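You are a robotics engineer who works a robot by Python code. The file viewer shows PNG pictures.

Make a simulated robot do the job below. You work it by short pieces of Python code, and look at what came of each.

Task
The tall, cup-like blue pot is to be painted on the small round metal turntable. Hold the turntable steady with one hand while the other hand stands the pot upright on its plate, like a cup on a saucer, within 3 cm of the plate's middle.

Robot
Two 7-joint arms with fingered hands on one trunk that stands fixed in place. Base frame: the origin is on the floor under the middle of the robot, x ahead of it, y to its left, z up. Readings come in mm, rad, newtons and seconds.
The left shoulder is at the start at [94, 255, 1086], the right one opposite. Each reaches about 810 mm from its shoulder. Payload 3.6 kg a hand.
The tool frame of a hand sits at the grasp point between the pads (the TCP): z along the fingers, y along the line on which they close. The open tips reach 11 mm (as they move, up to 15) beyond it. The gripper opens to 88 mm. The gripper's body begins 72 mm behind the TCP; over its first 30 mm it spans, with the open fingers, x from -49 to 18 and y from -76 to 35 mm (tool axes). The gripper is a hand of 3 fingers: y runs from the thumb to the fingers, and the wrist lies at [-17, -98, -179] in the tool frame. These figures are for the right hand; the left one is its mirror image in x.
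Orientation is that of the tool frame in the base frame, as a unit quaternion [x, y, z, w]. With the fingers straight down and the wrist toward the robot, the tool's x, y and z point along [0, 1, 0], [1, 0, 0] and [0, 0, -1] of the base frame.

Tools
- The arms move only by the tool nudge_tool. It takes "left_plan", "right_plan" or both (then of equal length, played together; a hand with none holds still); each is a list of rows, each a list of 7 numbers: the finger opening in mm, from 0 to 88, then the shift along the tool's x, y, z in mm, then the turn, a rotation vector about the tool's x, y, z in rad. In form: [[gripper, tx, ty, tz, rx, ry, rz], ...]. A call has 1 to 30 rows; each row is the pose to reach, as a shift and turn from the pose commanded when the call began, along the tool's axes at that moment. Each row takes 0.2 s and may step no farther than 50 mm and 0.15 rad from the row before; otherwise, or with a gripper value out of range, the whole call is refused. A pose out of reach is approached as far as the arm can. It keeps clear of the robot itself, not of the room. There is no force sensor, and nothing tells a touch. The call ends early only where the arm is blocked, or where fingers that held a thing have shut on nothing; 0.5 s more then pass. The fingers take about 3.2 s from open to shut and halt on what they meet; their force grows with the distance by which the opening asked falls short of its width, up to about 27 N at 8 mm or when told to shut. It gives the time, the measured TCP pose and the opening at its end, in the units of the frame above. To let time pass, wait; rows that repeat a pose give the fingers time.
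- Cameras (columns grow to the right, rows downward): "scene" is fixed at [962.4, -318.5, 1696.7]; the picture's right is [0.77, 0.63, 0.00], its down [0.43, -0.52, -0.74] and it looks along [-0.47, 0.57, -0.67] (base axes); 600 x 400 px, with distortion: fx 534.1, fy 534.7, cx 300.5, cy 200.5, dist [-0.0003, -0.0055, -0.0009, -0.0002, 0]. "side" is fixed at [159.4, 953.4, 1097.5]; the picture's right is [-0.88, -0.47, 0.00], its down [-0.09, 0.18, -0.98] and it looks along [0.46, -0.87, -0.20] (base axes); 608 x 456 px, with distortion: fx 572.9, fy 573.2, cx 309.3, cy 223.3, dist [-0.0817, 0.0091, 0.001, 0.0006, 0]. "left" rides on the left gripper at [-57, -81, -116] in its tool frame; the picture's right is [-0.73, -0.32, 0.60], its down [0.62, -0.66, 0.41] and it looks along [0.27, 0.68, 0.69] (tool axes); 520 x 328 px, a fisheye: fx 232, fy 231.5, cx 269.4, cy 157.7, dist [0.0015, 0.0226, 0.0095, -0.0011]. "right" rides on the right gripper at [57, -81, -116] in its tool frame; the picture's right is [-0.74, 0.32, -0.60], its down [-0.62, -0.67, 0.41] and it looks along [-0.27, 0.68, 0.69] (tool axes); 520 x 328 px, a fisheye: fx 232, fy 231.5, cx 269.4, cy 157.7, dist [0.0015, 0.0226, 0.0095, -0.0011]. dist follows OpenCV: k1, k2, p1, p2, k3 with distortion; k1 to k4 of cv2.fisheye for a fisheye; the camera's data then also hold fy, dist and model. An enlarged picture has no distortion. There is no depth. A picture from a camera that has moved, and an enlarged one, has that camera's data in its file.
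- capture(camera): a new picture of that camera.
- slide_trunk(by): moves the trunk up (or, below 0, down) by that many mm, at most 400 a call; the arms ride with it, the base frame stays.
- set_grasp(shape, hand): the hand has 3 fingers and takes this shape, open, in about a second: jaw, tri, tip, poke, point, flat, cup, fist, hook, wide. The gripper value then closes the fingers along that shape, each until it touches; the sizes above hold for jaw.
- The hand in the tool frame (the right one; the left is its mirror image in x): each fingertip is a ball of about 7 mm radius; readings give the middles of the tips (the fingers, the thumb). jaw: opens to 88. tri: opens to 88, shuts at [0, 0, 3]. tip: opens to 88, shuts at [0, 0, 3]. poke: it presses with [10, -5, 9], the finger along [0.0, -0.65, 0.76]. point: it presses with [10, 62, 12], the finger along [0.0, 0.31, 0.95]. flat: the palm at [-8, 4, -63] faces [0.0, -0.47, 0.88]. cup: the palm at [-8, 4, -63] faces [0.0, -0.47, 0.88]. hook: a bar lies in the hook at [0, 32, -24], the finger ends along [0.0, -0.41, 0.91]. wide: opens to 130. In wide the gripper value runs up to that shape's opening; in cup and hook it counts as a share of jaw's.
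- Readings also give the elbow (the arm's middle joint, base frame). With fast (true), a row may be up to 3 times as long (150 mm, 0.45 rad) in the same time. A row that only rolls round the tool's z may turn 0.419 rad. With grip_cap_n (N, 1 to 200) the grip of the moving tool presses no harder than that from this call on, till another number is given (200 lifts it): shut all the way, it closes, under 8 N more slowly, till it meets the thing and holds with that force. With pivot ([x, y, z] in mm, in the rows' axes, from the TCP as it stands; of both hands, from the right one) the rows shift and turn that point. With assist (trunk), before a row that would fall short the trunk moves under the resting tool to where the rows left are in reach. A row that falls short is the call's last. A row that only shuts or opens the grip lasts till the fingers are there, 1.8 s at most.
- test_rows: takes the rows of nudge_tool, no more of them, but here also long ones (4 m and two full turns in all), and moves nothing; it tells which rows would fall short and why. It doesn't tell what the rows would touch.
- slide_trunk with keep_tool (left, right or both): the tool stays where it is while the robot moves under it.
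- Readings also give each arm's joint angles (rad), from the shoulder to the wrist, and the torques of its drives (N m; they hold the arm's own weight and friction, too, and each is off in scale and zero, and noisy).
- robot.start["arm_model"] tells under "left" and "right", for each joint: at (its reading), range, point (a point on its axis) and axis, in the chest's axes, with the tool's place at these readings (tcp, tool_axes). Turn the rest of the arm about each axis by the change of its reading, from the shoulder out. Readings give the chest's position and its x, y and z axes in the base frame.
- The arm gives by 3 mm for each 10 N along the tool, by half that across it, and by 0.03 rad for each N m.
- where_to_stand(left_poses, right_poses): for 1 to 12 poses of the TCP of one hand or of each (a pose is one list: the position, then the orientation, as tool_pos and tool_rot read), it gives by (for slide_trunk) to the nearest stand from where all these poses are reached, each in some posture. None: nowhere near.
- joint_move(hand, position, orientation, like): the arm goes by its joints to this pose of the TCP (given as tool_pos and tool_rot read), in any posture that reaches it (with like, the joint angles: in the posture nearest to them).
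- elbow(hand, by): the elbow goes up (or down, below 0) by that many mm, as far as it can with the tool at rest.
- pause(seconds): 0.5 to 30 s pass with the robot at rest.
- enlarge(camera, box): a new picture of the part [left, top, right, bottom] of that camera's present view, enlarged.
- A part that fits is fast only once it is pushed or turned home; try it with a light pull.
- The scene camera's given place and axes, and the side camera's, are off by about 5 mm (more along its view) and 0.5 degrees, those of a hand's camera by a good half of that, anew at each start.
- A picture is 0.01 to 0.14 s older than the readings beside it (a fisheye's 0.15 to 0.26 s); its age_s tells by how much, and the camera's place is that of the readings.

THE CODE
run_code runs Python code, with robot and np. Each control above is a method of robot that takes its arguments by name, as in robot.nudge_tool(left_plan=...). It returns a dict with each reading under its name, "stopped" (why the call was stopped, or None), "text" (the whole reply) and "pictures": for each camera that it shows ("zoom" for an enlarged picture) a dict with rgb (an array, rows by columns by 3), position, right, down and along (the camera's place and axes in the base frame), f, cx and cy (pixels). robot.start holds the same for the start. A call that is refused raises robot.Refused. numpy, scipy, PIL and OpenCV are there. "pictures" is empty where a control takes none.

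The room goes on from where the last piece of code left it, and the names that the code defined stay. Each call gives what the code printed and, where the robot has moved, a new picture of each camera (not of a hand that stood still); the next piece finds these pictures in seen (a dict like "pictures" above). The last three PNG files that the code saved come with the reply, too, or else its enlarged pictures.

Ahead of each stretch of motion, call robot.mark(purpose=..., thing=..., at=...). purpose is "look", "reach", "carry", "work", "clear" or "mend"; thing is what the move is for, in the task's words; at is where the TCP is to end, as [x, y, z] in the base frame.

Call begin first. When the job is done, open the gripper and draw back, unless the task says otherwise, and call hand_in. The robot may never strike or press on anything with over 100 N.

Request:
begin()

```text
The code runs in /workdir/runs/start0.
time_s: 0.0
left_tool_pos: [334.7, 473.6, 1103.9]
left_tool_rot: [0.707, 0.707, -0.001, 0.0]
left_width: 88.0
left_shape: jaw
left_fingertips: [[-10.1, 51.2, 3.0], [9.8, 51.6, 3.2], [0.0, -51.2, 1.1]]
left_joint angles: [0.147, 1.335, 1.1, 2.15, 1.63, -1.995, 0.403]
left_joint torques: [3.58, 11.39, 3.37, -0.02, -0.12, 0.44, 0.04]
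left_elbow: [107.2, 563.1, 1039.6]
right_tool_pos: [410.9, 54.2, 1055.5]
right_tool_rot: [0.707, 0.707, -0.001, 0.0]
right_width: 87.9
right_shape: jaw
right_fingertips: [[9.6, 51.8, 2.9], [-10.1, 51.9, 2.7], [-0.3, -50.9, 0.4]]
right_joint angles: [1.97, 0.003, -1.229, 1.922, 1.236, -2.016, 1.765]
right_joint torques: [10.89, 0.58, 4.94, -1.38, -0.43, -0.07, -0.03]
right_elbow: [396.9, -227.9, 1159.1]
trunk travel left (down, up): [-231.0, 526.0]
chest position: [77.0, 1.4, 1089.3]
chest axes: [[0.9808, -0.0003, -0.1949], [0.0, 1.0, -0.0016], [0.1949, 0.0015, 0.9808]]
at 0 s; pictures: scene, right, left, side
```

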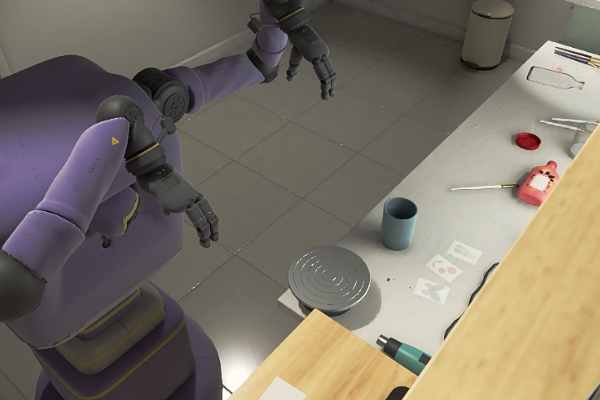

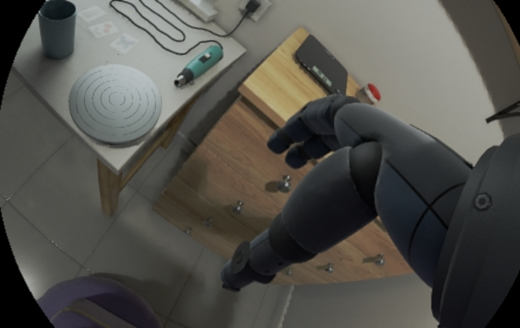

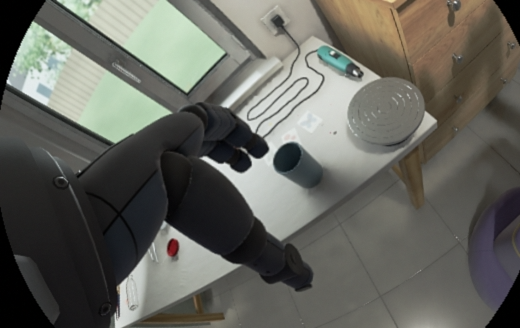

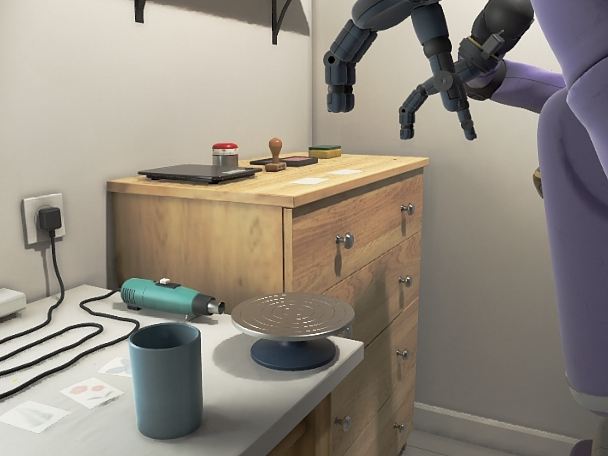

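```python
print(robot.start.keys())
from PIL import Image
import json
for k,v in robot.start.items():
    if k not in ('pictures','text'): print(k, v)
S=robot.start['pictures']
for c,p in S.items():
    print(c,{k:(v if k!='rgb' else v.shape) for k,v in p.items()})
z1=robot.enlarge(camera='scene',box=[270,180,450,330])
z2=robot.enlarge(camera='side',box=[210,270,380,400])
z3=robot.enlarge(camera='side',box=[90,305,250,455])
for z in (z1,z2,z3):
    p=z['pictures']['zoom'];print({k:(v if k!='rgb' else v.shape) for k,v in p.items()})
```

```text
dict_keys(['stopped', 'text', 'time_s', 'left_tool_pos', 'left_tool_rot', 'left_width', 'left_shape', 'left_fingertips', 'left_joint angles', 'left_joint torques', 'left_elbow', 'right_tool_pos', 'right_tool_rot', 'right_width', 'right_shape', 'right_fingertips', 'right_joint angles', 'right_joint torques', 'right_elbow', 'trunk travel left (down, up)', 'chest position', 'chest axes', 'pictures', 'arm_model'])
stopped None
time_s 0.0
left_tool_pos [334.7, 473.6, 1103.9]
left_tool_rot [0.707, 0.707, -0.001, 0.0]
left_width 88.0
left_shape jaw
left_fingertips [[-10.1, 51.2, 3.0], [9.8, 51.6, 3.2], [0.0, -51.2, 1.1]]
left_joint angles [0.147, 1.335, 1.1, 2.15, 1.63, -1.995, 0.403]
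left_joint torques [3.58, 11.39, 3.37, -0.02, -0.12, 0.44, 0.04]
left_elbow [107.2, 563.1, 1039.6]
right_tool_pos [410.9, 54.2, 1055.5]
right_tool_rot [0.707, 0.707, -0.001, 0.0]
right_width 87.9
right_shape jaw
right_fingertips [[9.6, 51.8, 2.9], [-10.1, 51.9, 2.7], [-0.3, -50.9, 0.4]]
right_joint angles [1.97, 0.003, -1.229, 1.922, 1.236, -2.016, 1.765]
right_joint torques [10.89, 0.58, 4.94, -1.38, -0.43, -0.07, -0.03]
right_elbow [396.9, -227.9, 1159.1]
trunk travel left (down, up) [-231.0, 526.0]
chest position [77.0, 1.4, 1089.3]
chest axes [[0.9808, -0.0003, -0.1949], [0.0, 1.0, -0.0016], [0.1949, 0.0015, 0.9808]]
arm_model {'left': {'at': [0.14626, 1.335, 1.09868, 2.1499, 1.63066, -1.99474, 0.40317], 'range': [[-1.15192, 2.96706], [-0.40143, 2.56563], [-2.56563, 2.56563], [0.03491, 2.51327], [-2.86234, 2.86234], [-2.00713, 2.00713], [-3.00197, 3.00197]], 'point': [[16.3, 184.9, 0.7], [16.3, 252.9, 0.8], [19.5, 344.0, -20.7], [36.4, 562.4, -43.9], [65.4, 556.3, 48.2], [114.3, 486.0, 224.3], [155.4, 486.0, 187.7]], 'axis': [[0.0003, -1.0, -0.0015], [0.9889, 0.0001, 0.1488], [-0.0345, -0.9727, 0.2295], [0.9465, -0.1055, -0.3049], [-0.2496, 0.3593, -0.8992], [-0.2606, -0.9193, -0.295], [-0.7474, -0.0013, 0.6644]], 'slides': [False, False, False, False, False, False, False], 'tcp': [245.4, 469.5, 68.1], 'tool_axes': [[0.0, 1.0, 0.0019], [0.9804, -0.0004, 0.197], [0.197, 0.0019, -0.9804]]}, 'right': {'at': [1.97065, 0.00314, -1.22924, 1.92161, 1.23552, -2.01498, 1.76523], 'range': [[-1.15192, 2.96706], [-0.40143, 2.56563], [-2.56563, 2.56563], [0.03491, 2.51327], [-2.86234, 2.86234], [-2.00713, 2.00713], [-3.00197, 3.00197]], 'point': [[16.5, -188.3, 0.1], [16.5, -256.3, 0.0], [102.6, -256.6, 36.7], [299.7, -230.0, 131.4], [283.3, -139.0, 159.8], [197.7, 34.4, 190.6],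 [238.8, 34.5, 154.0]], 'axis': [[0.0003, -1.0, -0.0015], [0.3923, 0.0015, -0.9199], [0.9199, -0.0035, 0.3922], [-0.3705, -0.3365, 0.8658], [-0.4371, 0.8856, 0.1571], [0.652, 0.1917, 0.7336], [0.7472, 0.0015, -0.6646]], 'slides': [False, False, False, False, False, False, False], 'tcp': [328.8, 51.5, 34.4], 'tool_axes': [[-0.0001, 1.0, 0.0022], [0.9804, -0.0003, 0.1968], [0.1968, 0.0021, -0.9804]]}}
scene {'position': array([ 962.4, -318.5, 1696.7]), 'right': array([0.7737, 0.6335, 0.    ]), 'down': array([ 0.426 , -0.5203, -0.7401]), 'along': array([-0.4689,  0.5727, -0.6725]), 'f': 534.1, 'cx': 300.5, 'cy': 200.5, 'fy': 534.7, 'dist': array([-0.0003, -0.0055, -0.0009, -0.0002,  0.    ]), 'model': 'radial', 'age_s': 0.092, 'rgb': (400, 600, 3)}
right {'position': array([ 329.5,  111.3, 1172.9]), 'right': array([ 0.3189, -0.7342,  0.5993]), 'down': array([-0.6658, -0.6236, -0.4096]), 'along': array([ 0.6744, -0.2685, -0.6877]), 'f': 232.0, 'cx': 269.4, 'cy': 157.7, 'fy': 231.5, 'dist': array([ 0.0015,  0.0226,  0.0095, -0.0011]), 'model': 'fisheye', 'age_s': 0.219, 'rgb': (328, 520, 3)}
left {'position': array([ 254.2,  416.6, 1221. ]), 'right': array([-0.3203, -0.7353, -0.5972]), 'down': array([-0.6654,  0.6234, -0.4106]), 'along': array([ 0.6742,  0.2659, -0.689 ]), 'f': 232.0, 'cx': 269.4, 'cy': 157.7, 'fy': 231.5, 'dist': array([ 0.0015,  0.0226,  0.0095, -0.0011]), 'model': 'fisheye', 'age_s': 0.22, 'rgb': (328, 520, 3)}
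side {'position': array([ 159.4,  953.4, 1097.5]), 'right': array([-0.8835, -0.4685,  0.    ]), 'down': array([-0.0943,  0.1779, -0.9795]), 'along': array([ 0.4589, -0.8654, -0.2014]), 'f': 572.9, 'cx': 309.3, 'cy': 223.3, 'fy': 573.2, 'dist': array([-0.0817,  0.0091,  0.001 ,  0.0006,  0.    ]), 'model': 'radial', 'age_s': 0.115, 'rgb': (456, 608, 3)}
{'position': array([ 962.4, -318.5, 1696.7]), 'right': array([0.7737, 0.6335, 0.    ]), 'down': array([ 0.426 , -0.5203, -0.7401]), 'along': array([-0.4689,  0.5727, -0.6725]), 'f': 1409.1, 'cx': 142.8, 'cy': 53.9, 'age_s': 0.092, 'rgb': (396, 600, 3)}
{'position': array([ 159.4,  953.4, 1097.5]), 'right': array([-0.8835, -0.4685,  0.    ]), 'down': array([-0.0943,  0.1779, -0.9795]), 'along': array([ 0.4589, -0.8654, -0.2014]), 'f': 1979.4, 'cx': 354.2, 'cy': -161.5, 'age_s': 0.115, 'rgb': (454, 608, 3)}
{'position': array([ 159.4,  953.4, 1097.5]), 'right': array([-0.8835, -0.4685,  0.    ]), 'down': array([-0.0943,  0.1779, -0.9795]), 'along': array([ 0.4589, -0.8654, -0.2014]), 'f': 1673.4, 'cx': 719.4, 'cy': -239.2, 'age_s': 0.115, 'rgb': (454, 608, 3)}
at 0 s; pictures: 002_zoom.png, 003_zoom.png, 004_zoom.png
```

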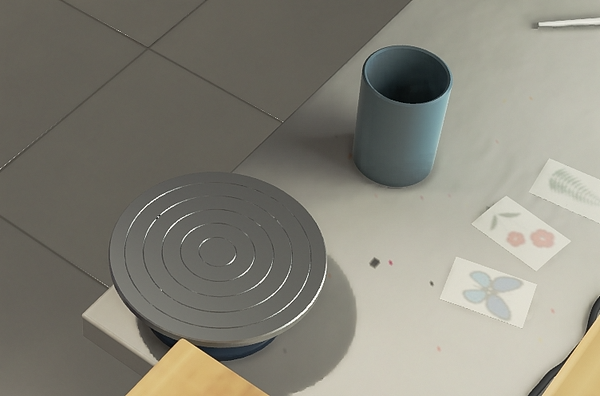

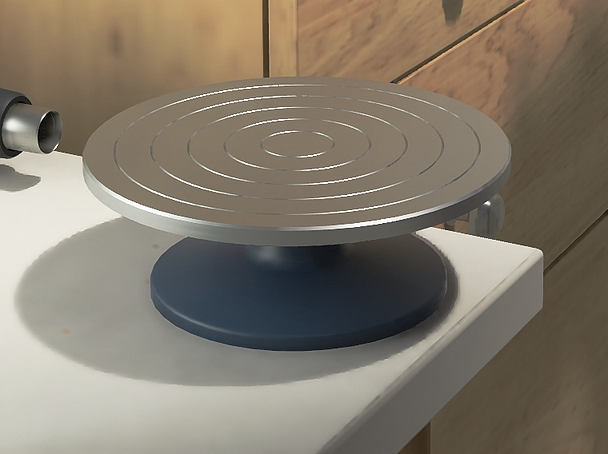

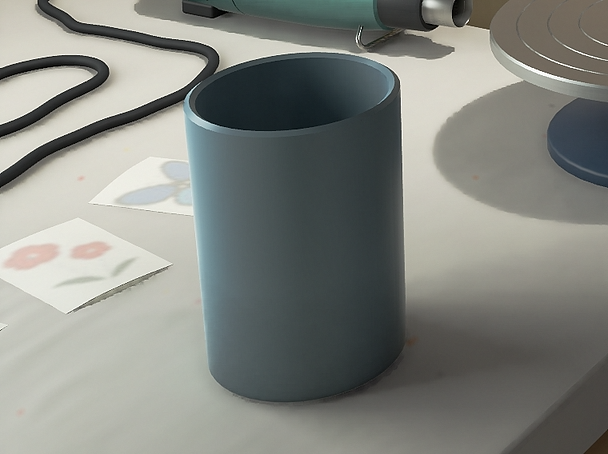

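```python
import cv2
from scipy.optimize import least_squares
from scipy.spatial.transform import Rotation as R, Slerp
Z1,Z2,Z3=[z['pictures']['zoom'] for z in (z1,z2,z3)]
def K(p): return np.array([[p['f'],0,p['cx']],[0,p.get('fy',p['f']),p['cy']],[0,0,1.]])
def ray(p,uv):
    uv=np.array(uv,float).reshape(1,1,2)
    m=p.get('model')
    if m=='fisheye': n=cv2.fisheye.undistortPoints(uv,K(p),np.array(p['dist'],float)).ravel()
    elif m=='radial': n=cv2.undistortPoints(uv,K(p),np.array(p['dist'],float)).ravel()
    else: n=np.array([(uv[0,0,0]-p['cx'])/p['f'],(uv[0,0,1]-p['cy'])/p['f']])
    d=n[0]*np.array(p['right'])+n[1]*np.array(p['down'])+np.array(p['along'])
    return np.array(p['position'],float),d/np.linalg.norm(d)
def proj(p,X):
    X=np.atleast_2d(np.array(X,float))-p['position']
    c=np.stack([X@p['right'],X@p['down'],X@p['along']],1)
    m=p.get('model')
    if m=='fisheye':
        r=np.hypot(c[:,0],c[:,1]);th=np.arctan2(r,c[:,2]);k=p['dist']
        td=th*(1+k[0]*th**2+k[1]*th**4+k[2]*th**6+k[3]*th**8)
        return np.stack([p['f']*td*c[:,0]/r+p['cx'],p['fy']*td*c[:,1]/r+p['cy']],1)
    if m=='radial':
        return cv2.projectPoints(c,np.zeros(3),np.zeros(3),K(p),np.array(p['dist'],float))[0].reshape(-1,2)
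    return np.stack([p['f']*c[:,0]/c[:,2]+p['cx'],p['f']*c[:,1]/c[:,2]+p['cy']],1)
def tri(*obs):
    A=np.zeros((3,3));b=np.zeros(3);rs=[]
    for p,uv in obs:
        o,d=ray(p,uv);M=np.eye(3)-np.outer(d,d);A+=M;b+=M@o;rs.append((o,M))
    X=np.linalg.solve(A,b)
    return X.round(1),[round(float(np.linalg.norm(M@(X-o))),1) for o,M in rs]
def onz(p,uv,z):
    o,d=ray(p,uv);return (o+d*(z-o[2])/d[2]).round(1)
print('plate c',tri((Z1,(217.5,251.5)),(Z2,(297.5,144))))
print('plate c',tri((Z1,(217.5,251.5)),(Z2,(297.5,144)),(S['right'],(117,99)),(S['left'],(387,110))))
print('pot top',tri((Z1,(406.5,74)),(Z3,(292,94))))
print('pot top',tri((Z1,(406.5,74)),(Z3,(292,94)),(S['right'],(57,9)),(S['left'],(288,156))))
print('table corner',tri((Z1,(83,316)),(Z2,(542,251))))
print('table corner',tri((Z1,(83,316)),(Z2,(542,251)),(S['right'],(118,171)),(S['left'],(437,121))))
print('dresser corner',tri((Z1,(183,339)),(S['side'],(293,196))))
for c in ('left','right','side','scene'):
    Image.fromarray(S[c]['rgb']).resize((S[c]['rgb'].shape[1]*2,S[c]['rgb'].shape[0]*2),Image.LANCZOS).save(f's_{c}.png')
```

```text
plate c (array([541. , 288. , 812.3]), [2.3, 2.3])
plate c (array([542.6, 286.5, 811.9]), [2.5, 2.9, 5.5, 4.1])
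pot top (array([568.9, 520.8, 855.8]), [3.0, 3.0])
pot top (array([572.8, 517. , 858. ]), [2.9, 5.8, 0.9, 3.6])
table corner (array([466.1, 205.9, 749.3]), [2.2, 2.2])
table corner (array([468.6, 204.6, 749.1]), [1.9, 4.0, 3.8, 4.1])
dresser corner (array([632.6, 122.9, 947.9]), [1.5, 1.5])
at 0 s; pictures: s_right.png, s_side.png, s_scene.png
```

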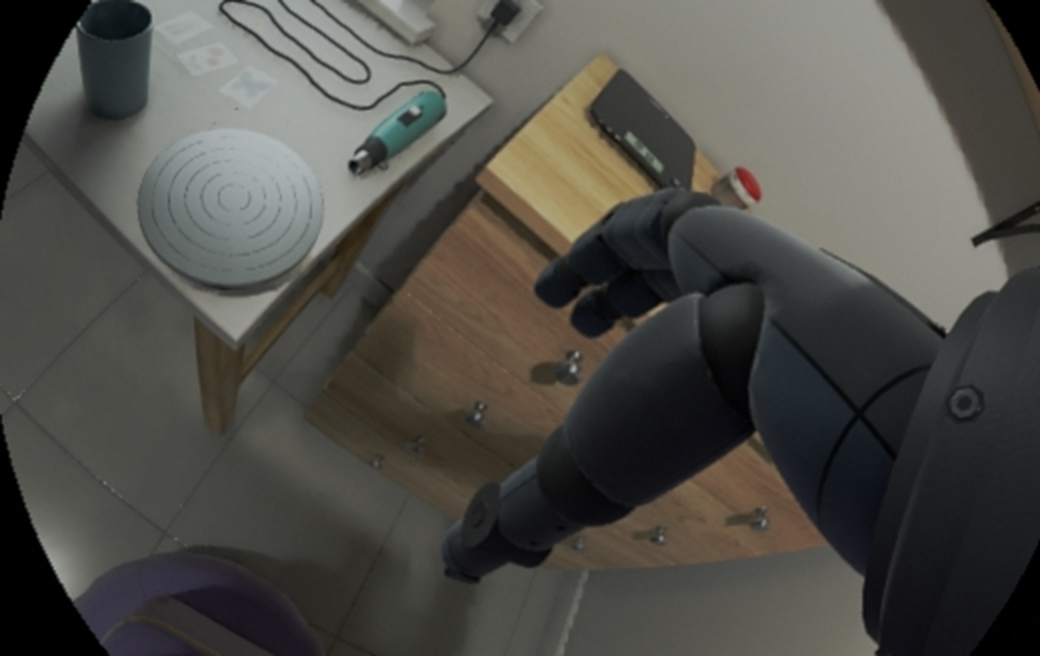

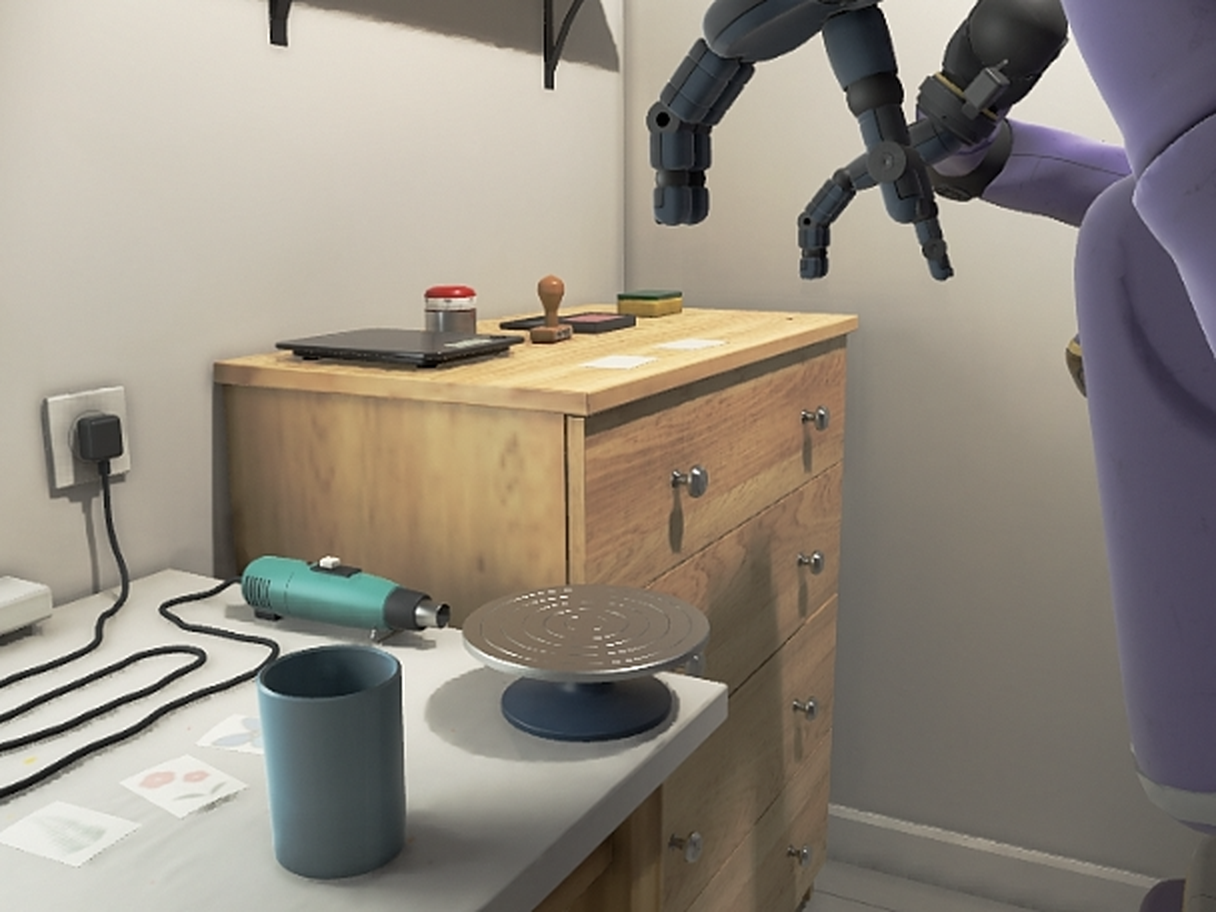

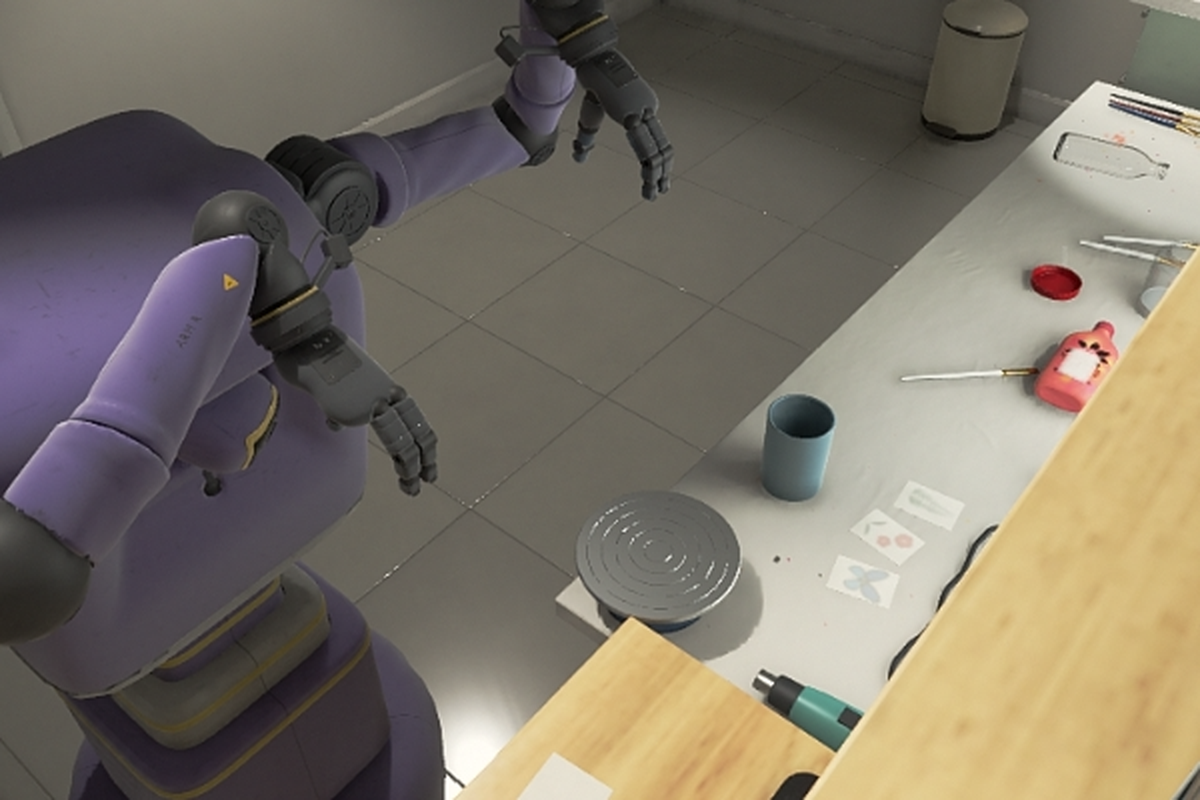

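```python
def circ(c,r,n=240):
    a=np.linspace(0,2*np.pi,n);return np.array(c)+np.stack([r*np.cos(a),r*np.sin(a),0*a],1)
def fitc(p,pts,z):
    P=np.array([onz(p,u,z) for u in pts])[:,:2]
    s=least_squares(lambda q:np.linalg.norm(P-q[:2],axis=1)-q[2],[*P.mean(0),40])
    return s.x.round(1),np.abs(s.fun).max().round(1)
print('plate scene',fitc(Z1,[(109,252),(200,172),(327,255),(215,345),(140,195),(290,197),(296,319),(135,309)],812.3))
print('plate side',fitc(Z2,[(83,158),(297,77),(511,151),(297,227),(150,209),(450,204)],812.3))
print('pot scene',fitc(Z1,[(362,70),(400,45),(451,77),(413,105)],855.8))
print('pot side',fitc(Z3,[(184,107),(310,53),(400,80),(270,138)],855.8))
print('pot bot scene',fitc(Z1,[(352,155),(366,178),(395,187),(420,181),(432,168)],749.3))
print('pot bot side',fitc(Z3,[(210,368),(235,394),(285,402),(350,391),(390,366),(404,345)],749.3))
print('base side',fitc(Z2,[(151,292),(175,324),(230,345),(297,351),(380,340),(430,317),(447,288)],749.3))
for z in (800,802,804,806): print(z, fitc(Z2,[(84,176),(297,246),(150,228),(450,221),(510,170)],z))
print('table edge',onz(Z1,(410,2),749.3),onz(Z1,(235,170),749.3),onz(Z1,(83,316),749.3),onz(Z1,(150,367),749.3), onz(S['scene'],(548,41),749.3))
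print('dresser',onz(Z1,(183,339),948),onz(S['scene'],(226,399),948),onz(S['scene'],(418,375),948),onz(S['side'],(429,157),948))
print('knob',tri((S['side'],(348,240)),(S['right'],(285,184))), tri((S['side'],(410,209)),(S['right'],(379,260))))
z4=robot.enlarge(camera='right',box=[20,0,190,180]);Z4=z4['pictures']['zoom']
z5=robot.enlarge(camera='left',box=[260,60,445,200]);Z5=z5['pictures']['zoom']
```

```text
plate scene (array([543.8, 288. ,  88.3]), np.float64(2.0))
plate side (array([539.1, 286.8,  86.6]), np.float64(0.9))
pot scene (array([571. , 523. ,  38.5]), np.float64(0.1))
pot side (array([565.4, 519.1,  38.8]), np.float64(0.4))
pot bot scene (array([570.4, 524.2,  37.1]), np.float64(0.5))
pot bot side (array([570.2, 513.9,  36.2]), np.float64(0.3))
base side (array([540.9, 282.9,  61.6]), np.float64(0.2))
800 (array([546.1, 275.2,  88.4]), np.float64(0.7))
802 (array([543.5, 279.8,  87.8]), np.float64(0.7))
804 (array([540.9, 284.3,  87.2]), np.float64(0.7))
806 (array([538.3, 288.9,  86.6]), np.float64(0.7))
table edge [466.3 726.9 749.3] [467.5 419.4 749.3] [468.3 206.6 749.3] [543.2 202.6 749.3] [ 465.  1823.1  749.3]
dresser [634.  123.6 948. ] [631.7 -88.7 948. ] [831.9 125.5 948. ] [ 645.3 -728.2  948. ]
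knob (array([623.1, -77.4, 835.1]), [6.2, 6.2]) (array([ 622.9, -472.8,  835.1]), [6.3, 6.3])
at 0 s; pictures: 005_zoom.png, 006_zoom.png
```

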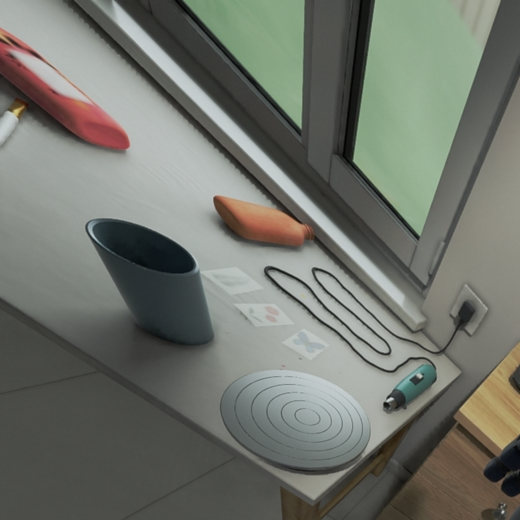

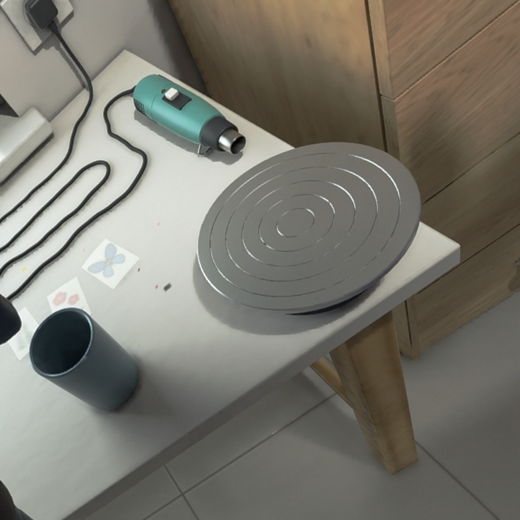

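```python
st=robot.start
def pose(r,h): return np.array(r[h+'_tool_pos'],float),R.from_quat(r[h+'_tool_rot'])
def rel(p0,R0,p,Rr,g): return [float(g),*map(float,R0.inv().apply(np.array(p)-p0)),*map(float,(R0.inv()*Rr).as_rotvec())]
def Rpinch(az,tilt=0):
    a=np.radians(az);t=np.radians(tilt)
    z=np.array([np.cos(a)*np.cos(t),np.sin(a)*np.cos(t),-np.sin(t)]);x=np.array([np.sin(a),-np.cos(a),0]);y=np.cross(z,x)
    return R.from_matrix(np.stack([x,y,z],1))
PC=np.array([542.,287,808])
pr,Rr=pose(st,'right');pl,Rl=pose(st,'left')
for az in (30,45,60,70,85):
    Rt=Rpinch(az);d=Rt.apply([0,0,1])
    rows=[rel(pr,Rr,PC-135*d,Rt,40),rel(pr,Rr,PC-70*d,Rt,40)]
    t=robot.test_rows(right_plan=rows);print(az,t['text'])
rows=[rel(pl,Rl,p,Rl,88) for p in ([571,519,900],[571,519,830],[571,519,920],[542,287,920],[542,287,892],[542,287,970])]
t=robot.test_rows(left_plan=rows);print(t)
```

```text
30 right hand would fall short: row 1, 2 (row 1: the arm would meet the robot's body; short by 108.0 mm and 1.012 rad; another posture of the arm reaches the last pose; with assist the robot looks for a place from which the rows are in reach)
right fingertips at the last pose, as now bent (base frame): [[487.0, 245.0, 760.0], [477.0, 262.0, 760.0], [481.0, 252.0, 862.0]]
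45 right hand would fall short: row 1, 2 (row 1: the arm would meet the robot's body; short by 48.0 mm and 0.454 rad; another posture of the arm reaches the last pose; with assist the robot looks for a place from which the rows are in reach)
right fingertips at the last pose, as now bent (base frame): [[500.0, 233.0, 760.0], [486.0, 247.0, 760.0], [492.0, 238.0, 862.0]]
60 right hand would fall short: row 2 (row 2: the arm would meet the robot's body; short by 59.0 mm and 0.0 rad; another posture of the arm reaches the last pose; with assist the robot looks for a place from which the rows are in reach)
right fingertips at the last pose, as now bent (base frame): [[516.0, 224.0, 760.0], [498.0, 234.0, 760.0], [506.0, 227.0, 862.0]]
70 every row is in reach
right fingertips at the last pose, as now bent (base frame): [[527.0, 221.0, 760.0], [508.0, 227.0, 760.0], [517.0, 222.0, 862.0]]
85 every row is in reach
right fingertips at the last pose, as now bent (base frame): [[545.0, 219.0, 760.0], [525.0, 221.0, 760.0], [534.0, 218.0, 862.0]]
{'stopped': None, 'text': 'every row is in reach\nleft fingertips at the last pose, as now bent (base frame): [[592.0, 275.0, 969.0], [592.0, 295.0, 969.0], [490.0, 285.0, 971.0]]', 'every row is in reach': '', 'left fingertips at the last pose, as now bent (base frame)': [[592.0, 275.0, 969.0], [592.0, 295.0, 969.0], [490.0, 285.0, 971.0]], 'pictures': {}}
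at 0 s; pictures: scene, side
```

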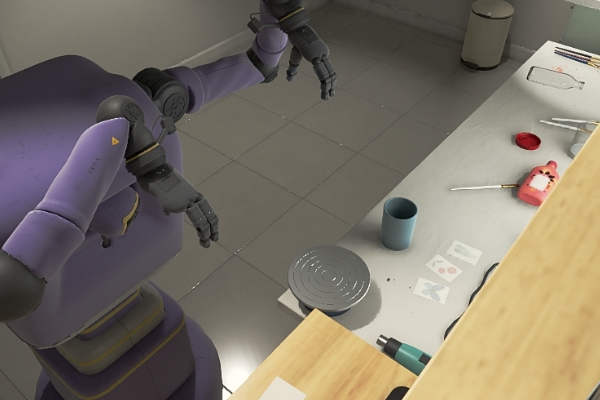

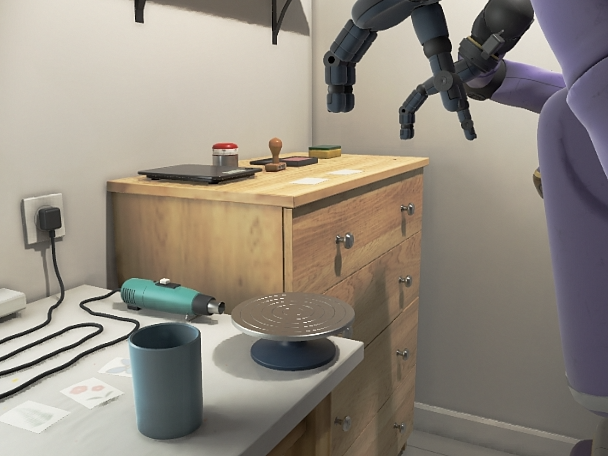

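```python
def tips(r,h):
    p,Q=pose(r,h);return p+Q.apply(np.array(r[h+'_fingertips']))
def overlay(p,curves=(),balls=(),name='o.png',sc=2):
    im=cv2.resize(np.ascontiguousarray(p['rgb']),None,fx=sc,fy=sc,interpolation=cv2.INTER_CUBIC)
    for c in curves:
        uv=(proj(p,c)+.5)*sc-.5
        for u in uv[::3]:
            if np.all(np.abs(u)<5000): cv2.circle(im,(int(round(u[0])),int(round(u[1]))),1,(255,0,0),-1)
    for b in balls:
        u=(proj(p,b)[0]+.5)*sc-.5;rr=7*p['f']/((b-p['position'])@p['along'])*sc
        cv2.circle(im,(int(round(u[0])),int(round(u[1]))),int(round(abs(rr))),(0,255,0),1)
    Image.fromarray(im).save(name)
Za=robot.enlarge(camera='side',box=[310,40,490,160])['pictures']['zoom']
Zb=robot.enlarge(camera='scene',box=[260,35,360,110])['pictures']['zoom']
Zc=robot.enlarge(camera='scene',box=[150,180,250,255])['pictures']['zoom']
B=list(tips(st,'left'))+list(tips(st,'right'))
overlay(Za,balls=B,name='a.png');overlay(Zb,balls=B,name='b.png');overlay(Zc,balls=B,name='c.png')
```

```text
at 0 s; pictures: a.png, b.png, c.png
```

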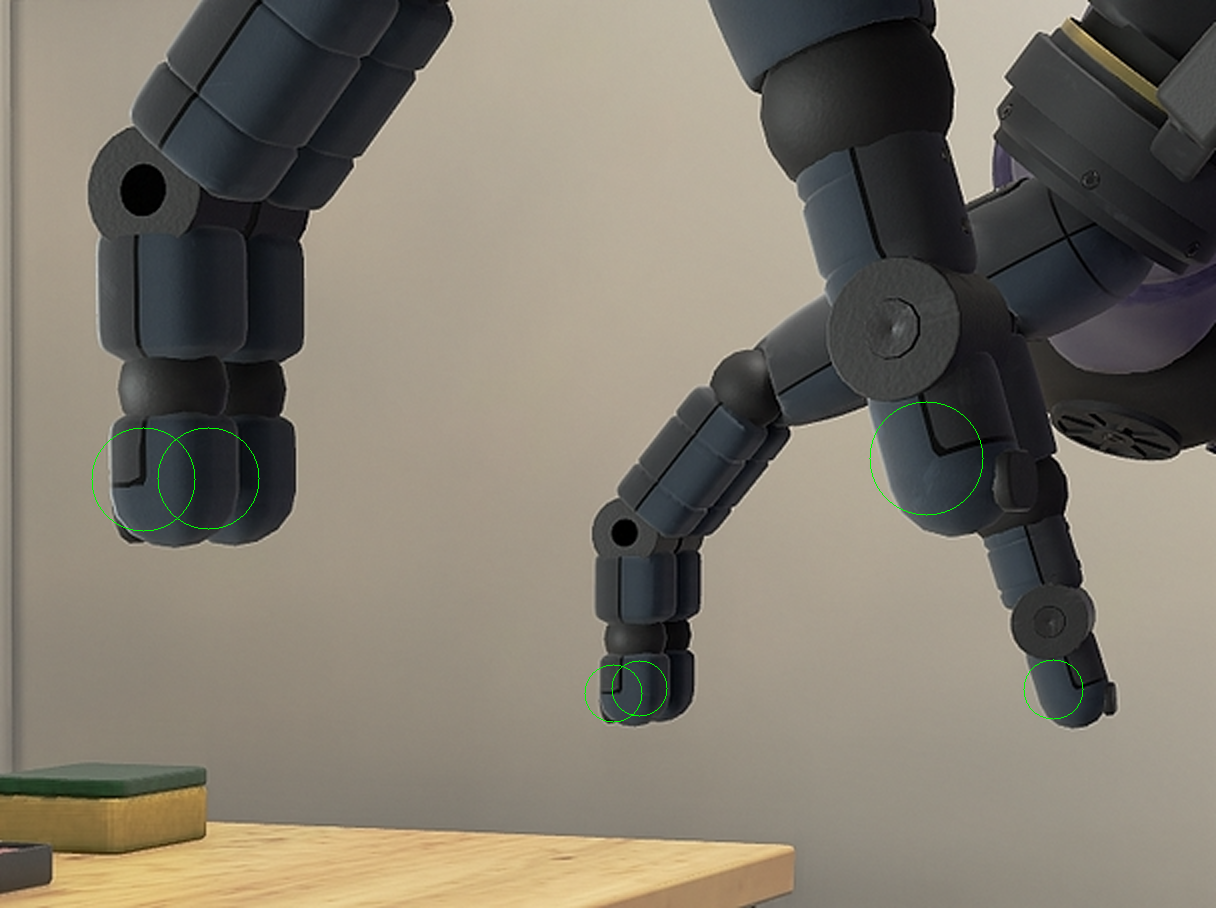

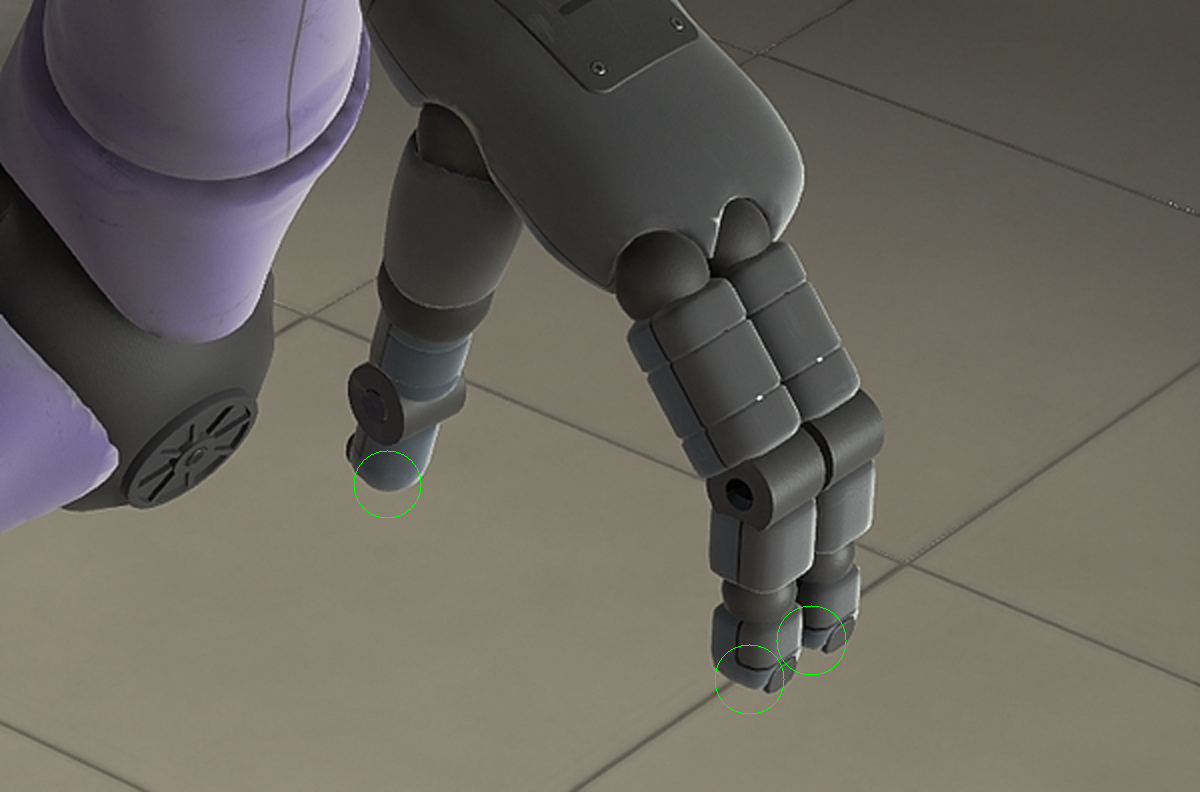

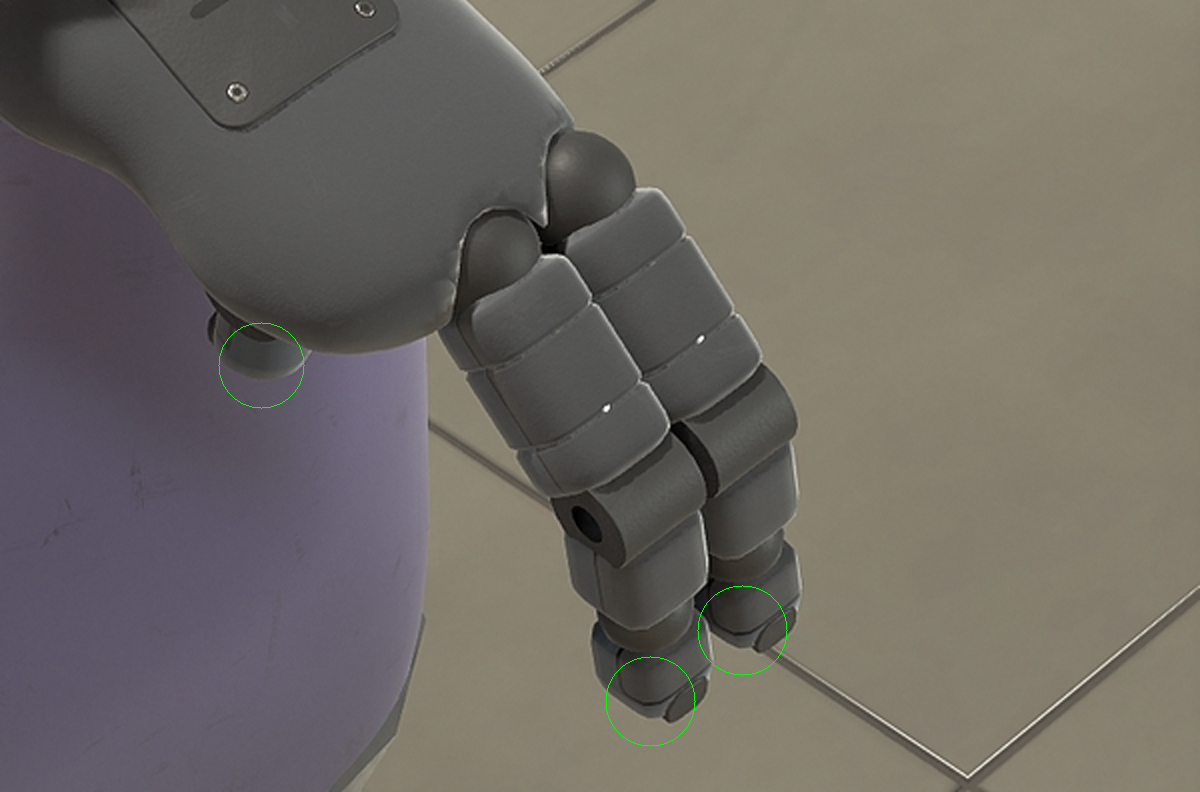

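```python
names=['scene','side','right','left']
def adj(p,c):
    M=np.stack([p['right'],p['down'],p['along']],1)
    U,_,Vt=np.linalg.svd(M);M=U@Vt
    M2=M@R.from_rotvec(c[3:]).as_matrix();q=dict(p)
    q['position']=p['position']+M@c[:3];q['right'],q['down'],q['along']=M2.T
    return q
TL,TR=tips(st,'left'),tips(st,'right')
h=lambda u:(np.array(u)+.5)/2-.5
known=[('side',Za,TL[1],h((176,487))),('side',Za,TL[2],h((953,470))),('side',Za,TR[0],h((634,694))),('side',Za,TR[2],h((1071,694))),
('scene',Zb,TL[0],h((756,655))),('scene',Zb,TL[1],h((818,615))),('scene',Zb,TL[2],h((392,458))),
('scene',Zc,TR[1],h((652,674))),('scene',Zc,TR[0],h((745,604))),('scene',Zc,TR[2],h((262,337)))]
feat={'plate':[('scene',Z1,(217.5,251.5)),('side',Z2,(297.5,144)),('right',Z4,(309.5,415.5)),('left',Z5,(295.5,222.5))],
'corner':[('scene',Z1,(83,316)),('side',Z2,(542,251)),('right',Z4,(311,504)),('left',Z5,(459.5,244))],
'speck':[('scene',Z1,(374.5,262.5)),('left',Z5,(167,286.5))],
'flower':[('scene',Z1,(490,291)),('side',Z3,(185,183)),('right',Z4,(305.5,344.5)),('left',Z5,(108,262))],
'dress':[('scene',Z1,(183,339)),('side',S['side'],(293,196))]}
X0={k:tri(*[(p,u) for _,p,u in v])[0] for k,v in feat.items()}
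def res(x):
    C={n:x[6*i:6*i+6] for i,n in enumerate(names)};r=[]
    for n in names:
        s=1 if n in('scene','side') else .6
        r+=list(C[n][:3]/(np.array([3,3,5])*s))+list(C[n][3:]/(0.005*s))
    for n,p,X,u in known:
        q=adj(p,C[n]);mm=((X-q['position'])@q['along'])/p['f'];r+=list((proj(q,X)[0]-u)*mm/1.0)
    for i,(k,v) in enumerate(feat.items()):
        X=x[24+3*i:27+3*i]
        for n,p,u in v: r+=list((proj(adj(p,C[n]),X)[0]-u)/1.0)
    return np.array(r)
s=least_squares(res,np.concatenate([np.zeros(24)]+list(X0.values())),x_scale=[1,1,1,.001,.001,.001]*4+[1]*3*len(feat))
C={n:s.x[6*i:6*i+6] for i,n in enumerate(names)}
for n in names: print(n,C[n].round(4))
for i,k in enumerate(feat): print(k,s.x[24+3*i:27+3*i].round(1))
print(np.abs(s.fun[24:]).max(),s.fun[24:].std())
A1,A2,A3,A4,A5=adj(Z1,C['scene']),adj(Z2,C['side']),adj(Z3,C['side']),adj(Z4,C['right']),adj(Z5,C['left'])
for z in (854,856,858):
    print(z,fitc(A1,[(362,70),(400,45),(451,77),(413,105)],z),fitc(A3,[(184,107),(310,53),(400,80),(270,138)],z))
for z in (748,750):
    print(z,fitc(A1,[(352,155),(366,178),(395,187),(420,181),(432,168)],z),fitc(A3,[(210,368),(235,394),(285,402),(350,391),(390,366),(404,345)],z))
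```

```text
scene [ 0.5143  0.9837  0.4415 -0.0034 -0.0011 -0.002 ]
side [-3.0719e+00 -1.1614e+00 -2.6401e+00 -5.0000e-04 -2.3000e-03  1.2000e-03]
right [-1.4225e+00 -8.3140e-01  2.1500e+00  1.3000e-03  1.0000e-04  0.0000e+00]
left [ 1.3386e+00 -5.8360e-01 -2.3469e+00  2.0000e-04  3.3000e-03 -5.0000e-04]
plate [546.5 284.5 811. ]
corner [470.5 202.6 747.5]
speck [628.3 402.2 750.4]
flower [719.5 437.5 750.9]
dress [637.3 119.6 948.2]
3.0672671154683826 0.7894386731251762
854 (array([573.1, 518.3,  38.3]), np.float64(0.2)) (array([574.1, 517.6,  39.3]), np.float64(0.4))
856 (array([574. , 516.3,  38.2]), np.float64(0.2)) (array([570.7, 521.1,  38.9]), np.float64(0.4))
858 (array([574.9, 514.4,  38.1]), np.float64(0.2)) (array([567.4, 524.7,  38.6]), np.float64(0.4))
748 (array([572.8, 519.3,  37. ]), np.float64(0.5)) (array([576.6, 514.9,  36.5]), np.float64(0.3))
750 (array([573.6, 517.5,  36.9]), np.float64(0.5)) (array([574.2, 517.4,  36.3]), np.float64(0.3))
at 0 s; pictures: none, as the robot has not moved
```

```python
from math import comb
PC=np.array([546.,285,807]);POT=np.array([573.5,517.8,750])
def bez(P,s):
    P=np.array(P,float);n=len(P)-1
    return sum(comb(n,i)*s**i*(1-s)**(n-i)*P[i] for i in range(n+1))
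def ease(t): return t*t*(3-2*t)
def path(P,R0,R1,g0,g1,n,rend=1.0):
    sl=Slerp([0,1],R.concatenate([R0,R1]));out=[]
    for i in range(1,n+1):
        t=i/n;u=ease(min(1,t/rend));out.append((bez(P,ease(t)),sl(u),g0+(g1-g0)*u))
    return out
def torows(p0,R0,W): return [rel(p0,R0,p,Q,g) for p,Q,g in W]
def steps(p0,R0,W):
    a=[(p0,R0,0)]+W
    return max(np.linalg.norm(a[i+1][0]-a[i][0]) for i in range(len(W))).round(1),round(max((a[i][1].inv()*a[i+1][1]).magnitude() for i in range(len(W))),3)
def boxd(X,lo,hi): return np.linalg.norm(np.maximum(0,np.maximum(np.array(lo)-X,X-np.array(hi))),axis=1)
def cyld(X,c,r,z0,z1): return np.hypot(np.maximum(0,np.linalg.norm(X[:,:2]-c[:2],axis=1)-r),np.maximum(0,np.maximum(z0-X[:,2],X[:,2]-z1)))
def spheres(hand,p,Q,g):
    y=g/2+7
    s=np.array([[10,y,3,8],[-10,y,3,8],[0,-y,2,8],[10,(y+51)/2,-37,10],[-10,(y+51)/2,-37,10],[-12,0,-85,35],[-15,-40,-100,38],[-17,-70,-140,45],[-17,-98,-179,45],[-17,-131,-223,50],[57,-81,-116,30]],float)
    if hand=='left': s[:,0]*=-1
    return p+Q.apply(s[:,:3]),s[:,3]
def clear(hand,W,pot=POT):
    o={}
    for p,Q,g in W:
        X,r=spheres(hand,p,Q,g)
        for k,d in dict(table=boxd(X,[468,202,720],[1050,1830,750]),dresser=boxd(X,[605,-730,0],[1050,124,948]),plate=cyld(X,PC,88,803,811),pot=cyld(X,pot,38.5,pot[2],pot[2]+105)).items():
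            o[k]=min(o.get(k,1e9),round(float((d-r).min()),1))
    return o
RR=Rpinch(80);dR=RR.apply([0,0,1])
preR=PC-122*dR
WR=path([pr,pr+[30,10,-110],preR-70*dR+[0,0,10],preR],Rr,RR,88,38,27,0.95)
print(steps(pr,Rr,WR),clear('right',WR),clear('right',[(PC-70*dR,RR,38)]))
print(robot.test_rows(right_plan=torows(pr,Rr,WR+[(PC-70*dR,RR,38)]))['text'])
def Rside(az,pitch):
    a=np.radians(az);t=np.radians(pitch)
    z=np.array([np.cos(a)*np.cos(t),np.sin(a)*np.cos(t),-np.sin(t)]);y=np.array([-np.sin(a),np.cos(a),0]);x=np.cross(y,z)
    return R.from_matrix(np.stack([x,y,z],1))
for az in (-65,-50,-35,-20):
    Q=Rside(az,15);d=Q.apply([0,0,1]);G=POT+[0,0,68];Pl=np.array([*PC[:2],811+68])
    W=[(G-90*d,Q,88),(G,Q,88),(G+[0,-30,90],Q,76),(Pl+[0,0,25],Q,76),(Pl,Q,76),(Pl-110*d,Q,88)]
    XL,rl=spheres('left',Pl,Q,88);XR,rr=spheres('right',PC-70*dR,RR,8)
    print(az,robot.test_rows(left_plan=torows(pl,Rl,W))['text'].split('\n')[0],(np.linalg.norm(XL[:,None]-XR[None],axis=2)-rl[:,None]-rr[None]).min().round(),clear('left',W[:2]))
```

```text
(np.float64(19.1), 0.128) {'table': 36.9, 'dresser': 14.2, 'plate': 30.4, 'pot': 306.6} {'table': 17.7, 'dresser': 5.2, 'plate': 14.0, 'pot': 254.6}
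every row is in reach
right fingertips at the last pose, as now bent (base frame): [[543.0, 217.0, 759.0], [523.0, 221.0, 759.0], [532.0, 217.0, 861.0]]
-65 every row is in reach 66.0 {'table': 41.4, 'dresser': 370.4, 'plate': 114.4, 'pot': 4.5}
-50 every row is in reach 58.0 {'table': 41.4, 'dresser': 358.2, 'plate': 103.0, 'pot': 4.5}
-35 every row is in reach 51.0 {'table': 41.4, 'dresser': 347.9, 'plate': 94.1, 'pot': 4.5}
-20 left hand would fall short: row 6 (row 6: joint 4 at its end (1 is at the shoulder); short by 35.0 mm and 0.0 rad; the last pose is in reach with the trunk moved by 50.0 mm; with assist the robot looks for a place from which the rows are in reach) 47.0 {'table': 41.4, 'dresser': 340.4, 'plate': 88.8, 'pot': 4.5}
at 0 s; pictures: scene, side
```

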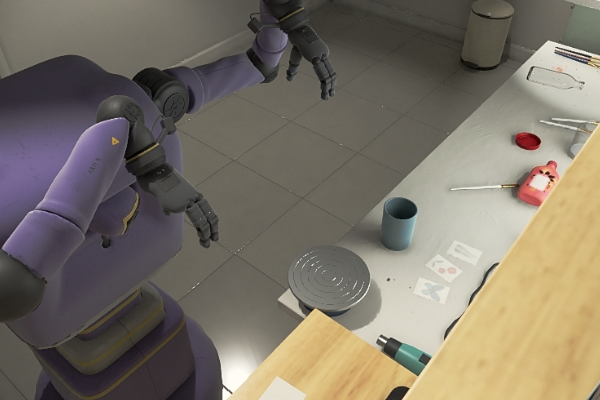

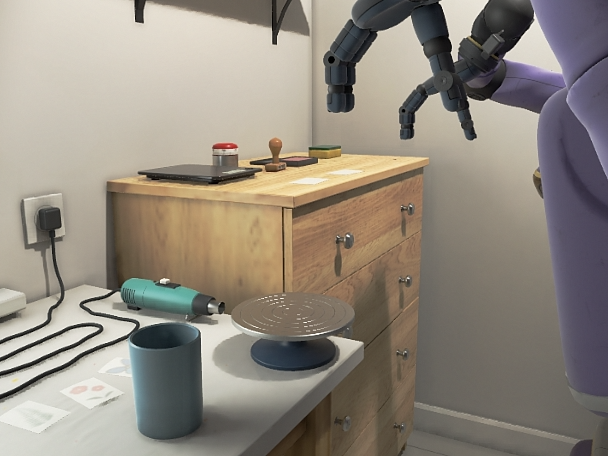

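```python
RR=Rpinch(74);dR=RR.apply([0,0,1])
preR=PC-118*dR
WR=path([pr,pr+[30,10,-110],preR-70*dR+[0,0,10],preR],Rr,RR,88,38,26,0.95)
print(steps(pr,Rr,WR),clear('right',WR),clear('right',[(PC-70*dR,RR,38)]))
t=robot.test_rows(right_plan=torows(pr,Rr,WR+[(PC-66*dR,RR,38)]))['text'];print(t)
if t.startswith('every row'):
    robot.mark(purpose='reach',thing='small round metal turntable',at=[float(v) for v in PC-70*dR])
    r=robot.nudge_tool(right_plan=torows(pr,Rr,WR));print(r['text'],preR)
    cR=(preR.copy(),RR)
```

```text
(np.float64(19.5), 0.137) {'table': 31.7, 'dresser': 38.7, 'plate': 27.2, 'pot': 301.0} {'table': 15.2, 'dresser': 25.5, 'plate': 14.0, 'pot': 253.1}
every row is in reach
right fingertips at the last pose, as now bent (base frame): [[537.0, 222.0, 759.0], [518.0, 227.0, 759.0], [526.0, 222.0, 861.0]]
time_s: 6.3
left_tool_pos: [334.5, 473.8, 1103.9]
left_tool_rot: [0.707, 0.707, -0.001, 0.0]
left_width: 88.0
left_shape: jaw
left_fingertips: [[-10.1, 51.2, 3.0], [9.8, 51.6, 3.2], [0.0, -51.2, 1.1]]
left_joint angles: [0.147, 1.335, 1.1, 2.149, 1.632, -1.997, 0.403]
left_joint torques: [3.55, 10.96, 3.29, -0.12, -0.08, 0.37, 0.08]
left_elbow: [107.2, 563.1, 1039.6]
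right_tool_pos: [510.5, 173.2, 810.0]
right_tool_rot: [0.701, -0.097, 0.097, -0.7]
right_width: 38.5
right_shape: jaw
right_fingertips: [[10.3, 26.1, 3.6], [-10.0, 26.5, 2.7], [0.0, -27.3, 2.0]]
right_joint angles: [0.948, 0.079, -1.133, 1.553, 0.836, -0.878, 3.0]
right_joint torques: [11.2, -3.48, 3.57, 3.89, 0.0, 0.59, -0.09]
right_elbow: [318.6, -251.8, 868.1]
right joints allow a turn about the tool's z of: [1.92, -1.571]
trunk travel left (down, up): [-231.0, 526.0]
chest position: [77.1, 1.3, 1088.9]
chest axes: [[0.9807, -0.0003, -0.1953], [0.0, 1.0, -0.0015], [0.1953, 0.0015, 0.9807]] [513.47479201 171.57111988 807.        ]
at 6 s; pictures: scene, right, side
```

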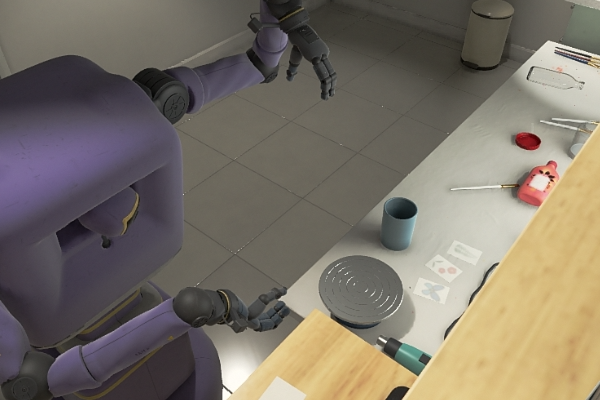

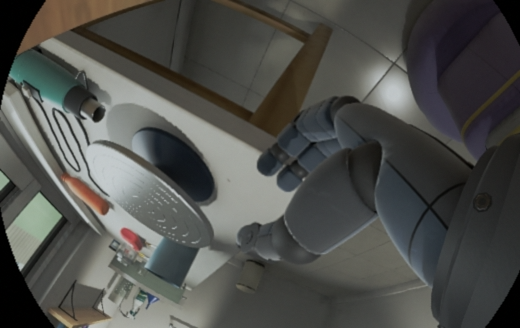

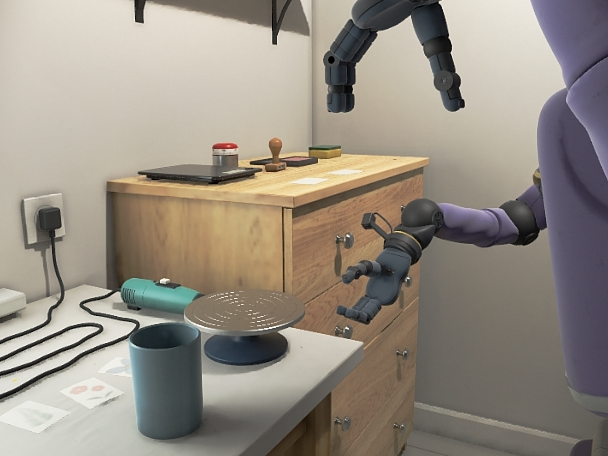

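```python
print(r['stopped'])
N1=adj(robot.enlarge(camera='scene',box=[260,235,420,345])['pictures']['zoom'],C['scene'])
N2=adj(robot.enlarge(camera='side',box=[170,240,400,400])['pictures']['zoom'],C['side'])
N3=adj(robot.enlarge(camera='right',box=[70,110,300,270])['pictures']['zoom'],C['right'])
print(tri((adj(seen['scene'],C['scene']),(361,287)),(adj(seen['side'],C['side']),(245,309))))
```

```text
None
(array([615.6, 304.2, 809.2]), [0.0, 0.0])
at 6 s; pictures: 026_zoom.png, 027_zoom.png, 028_zoom.png
```

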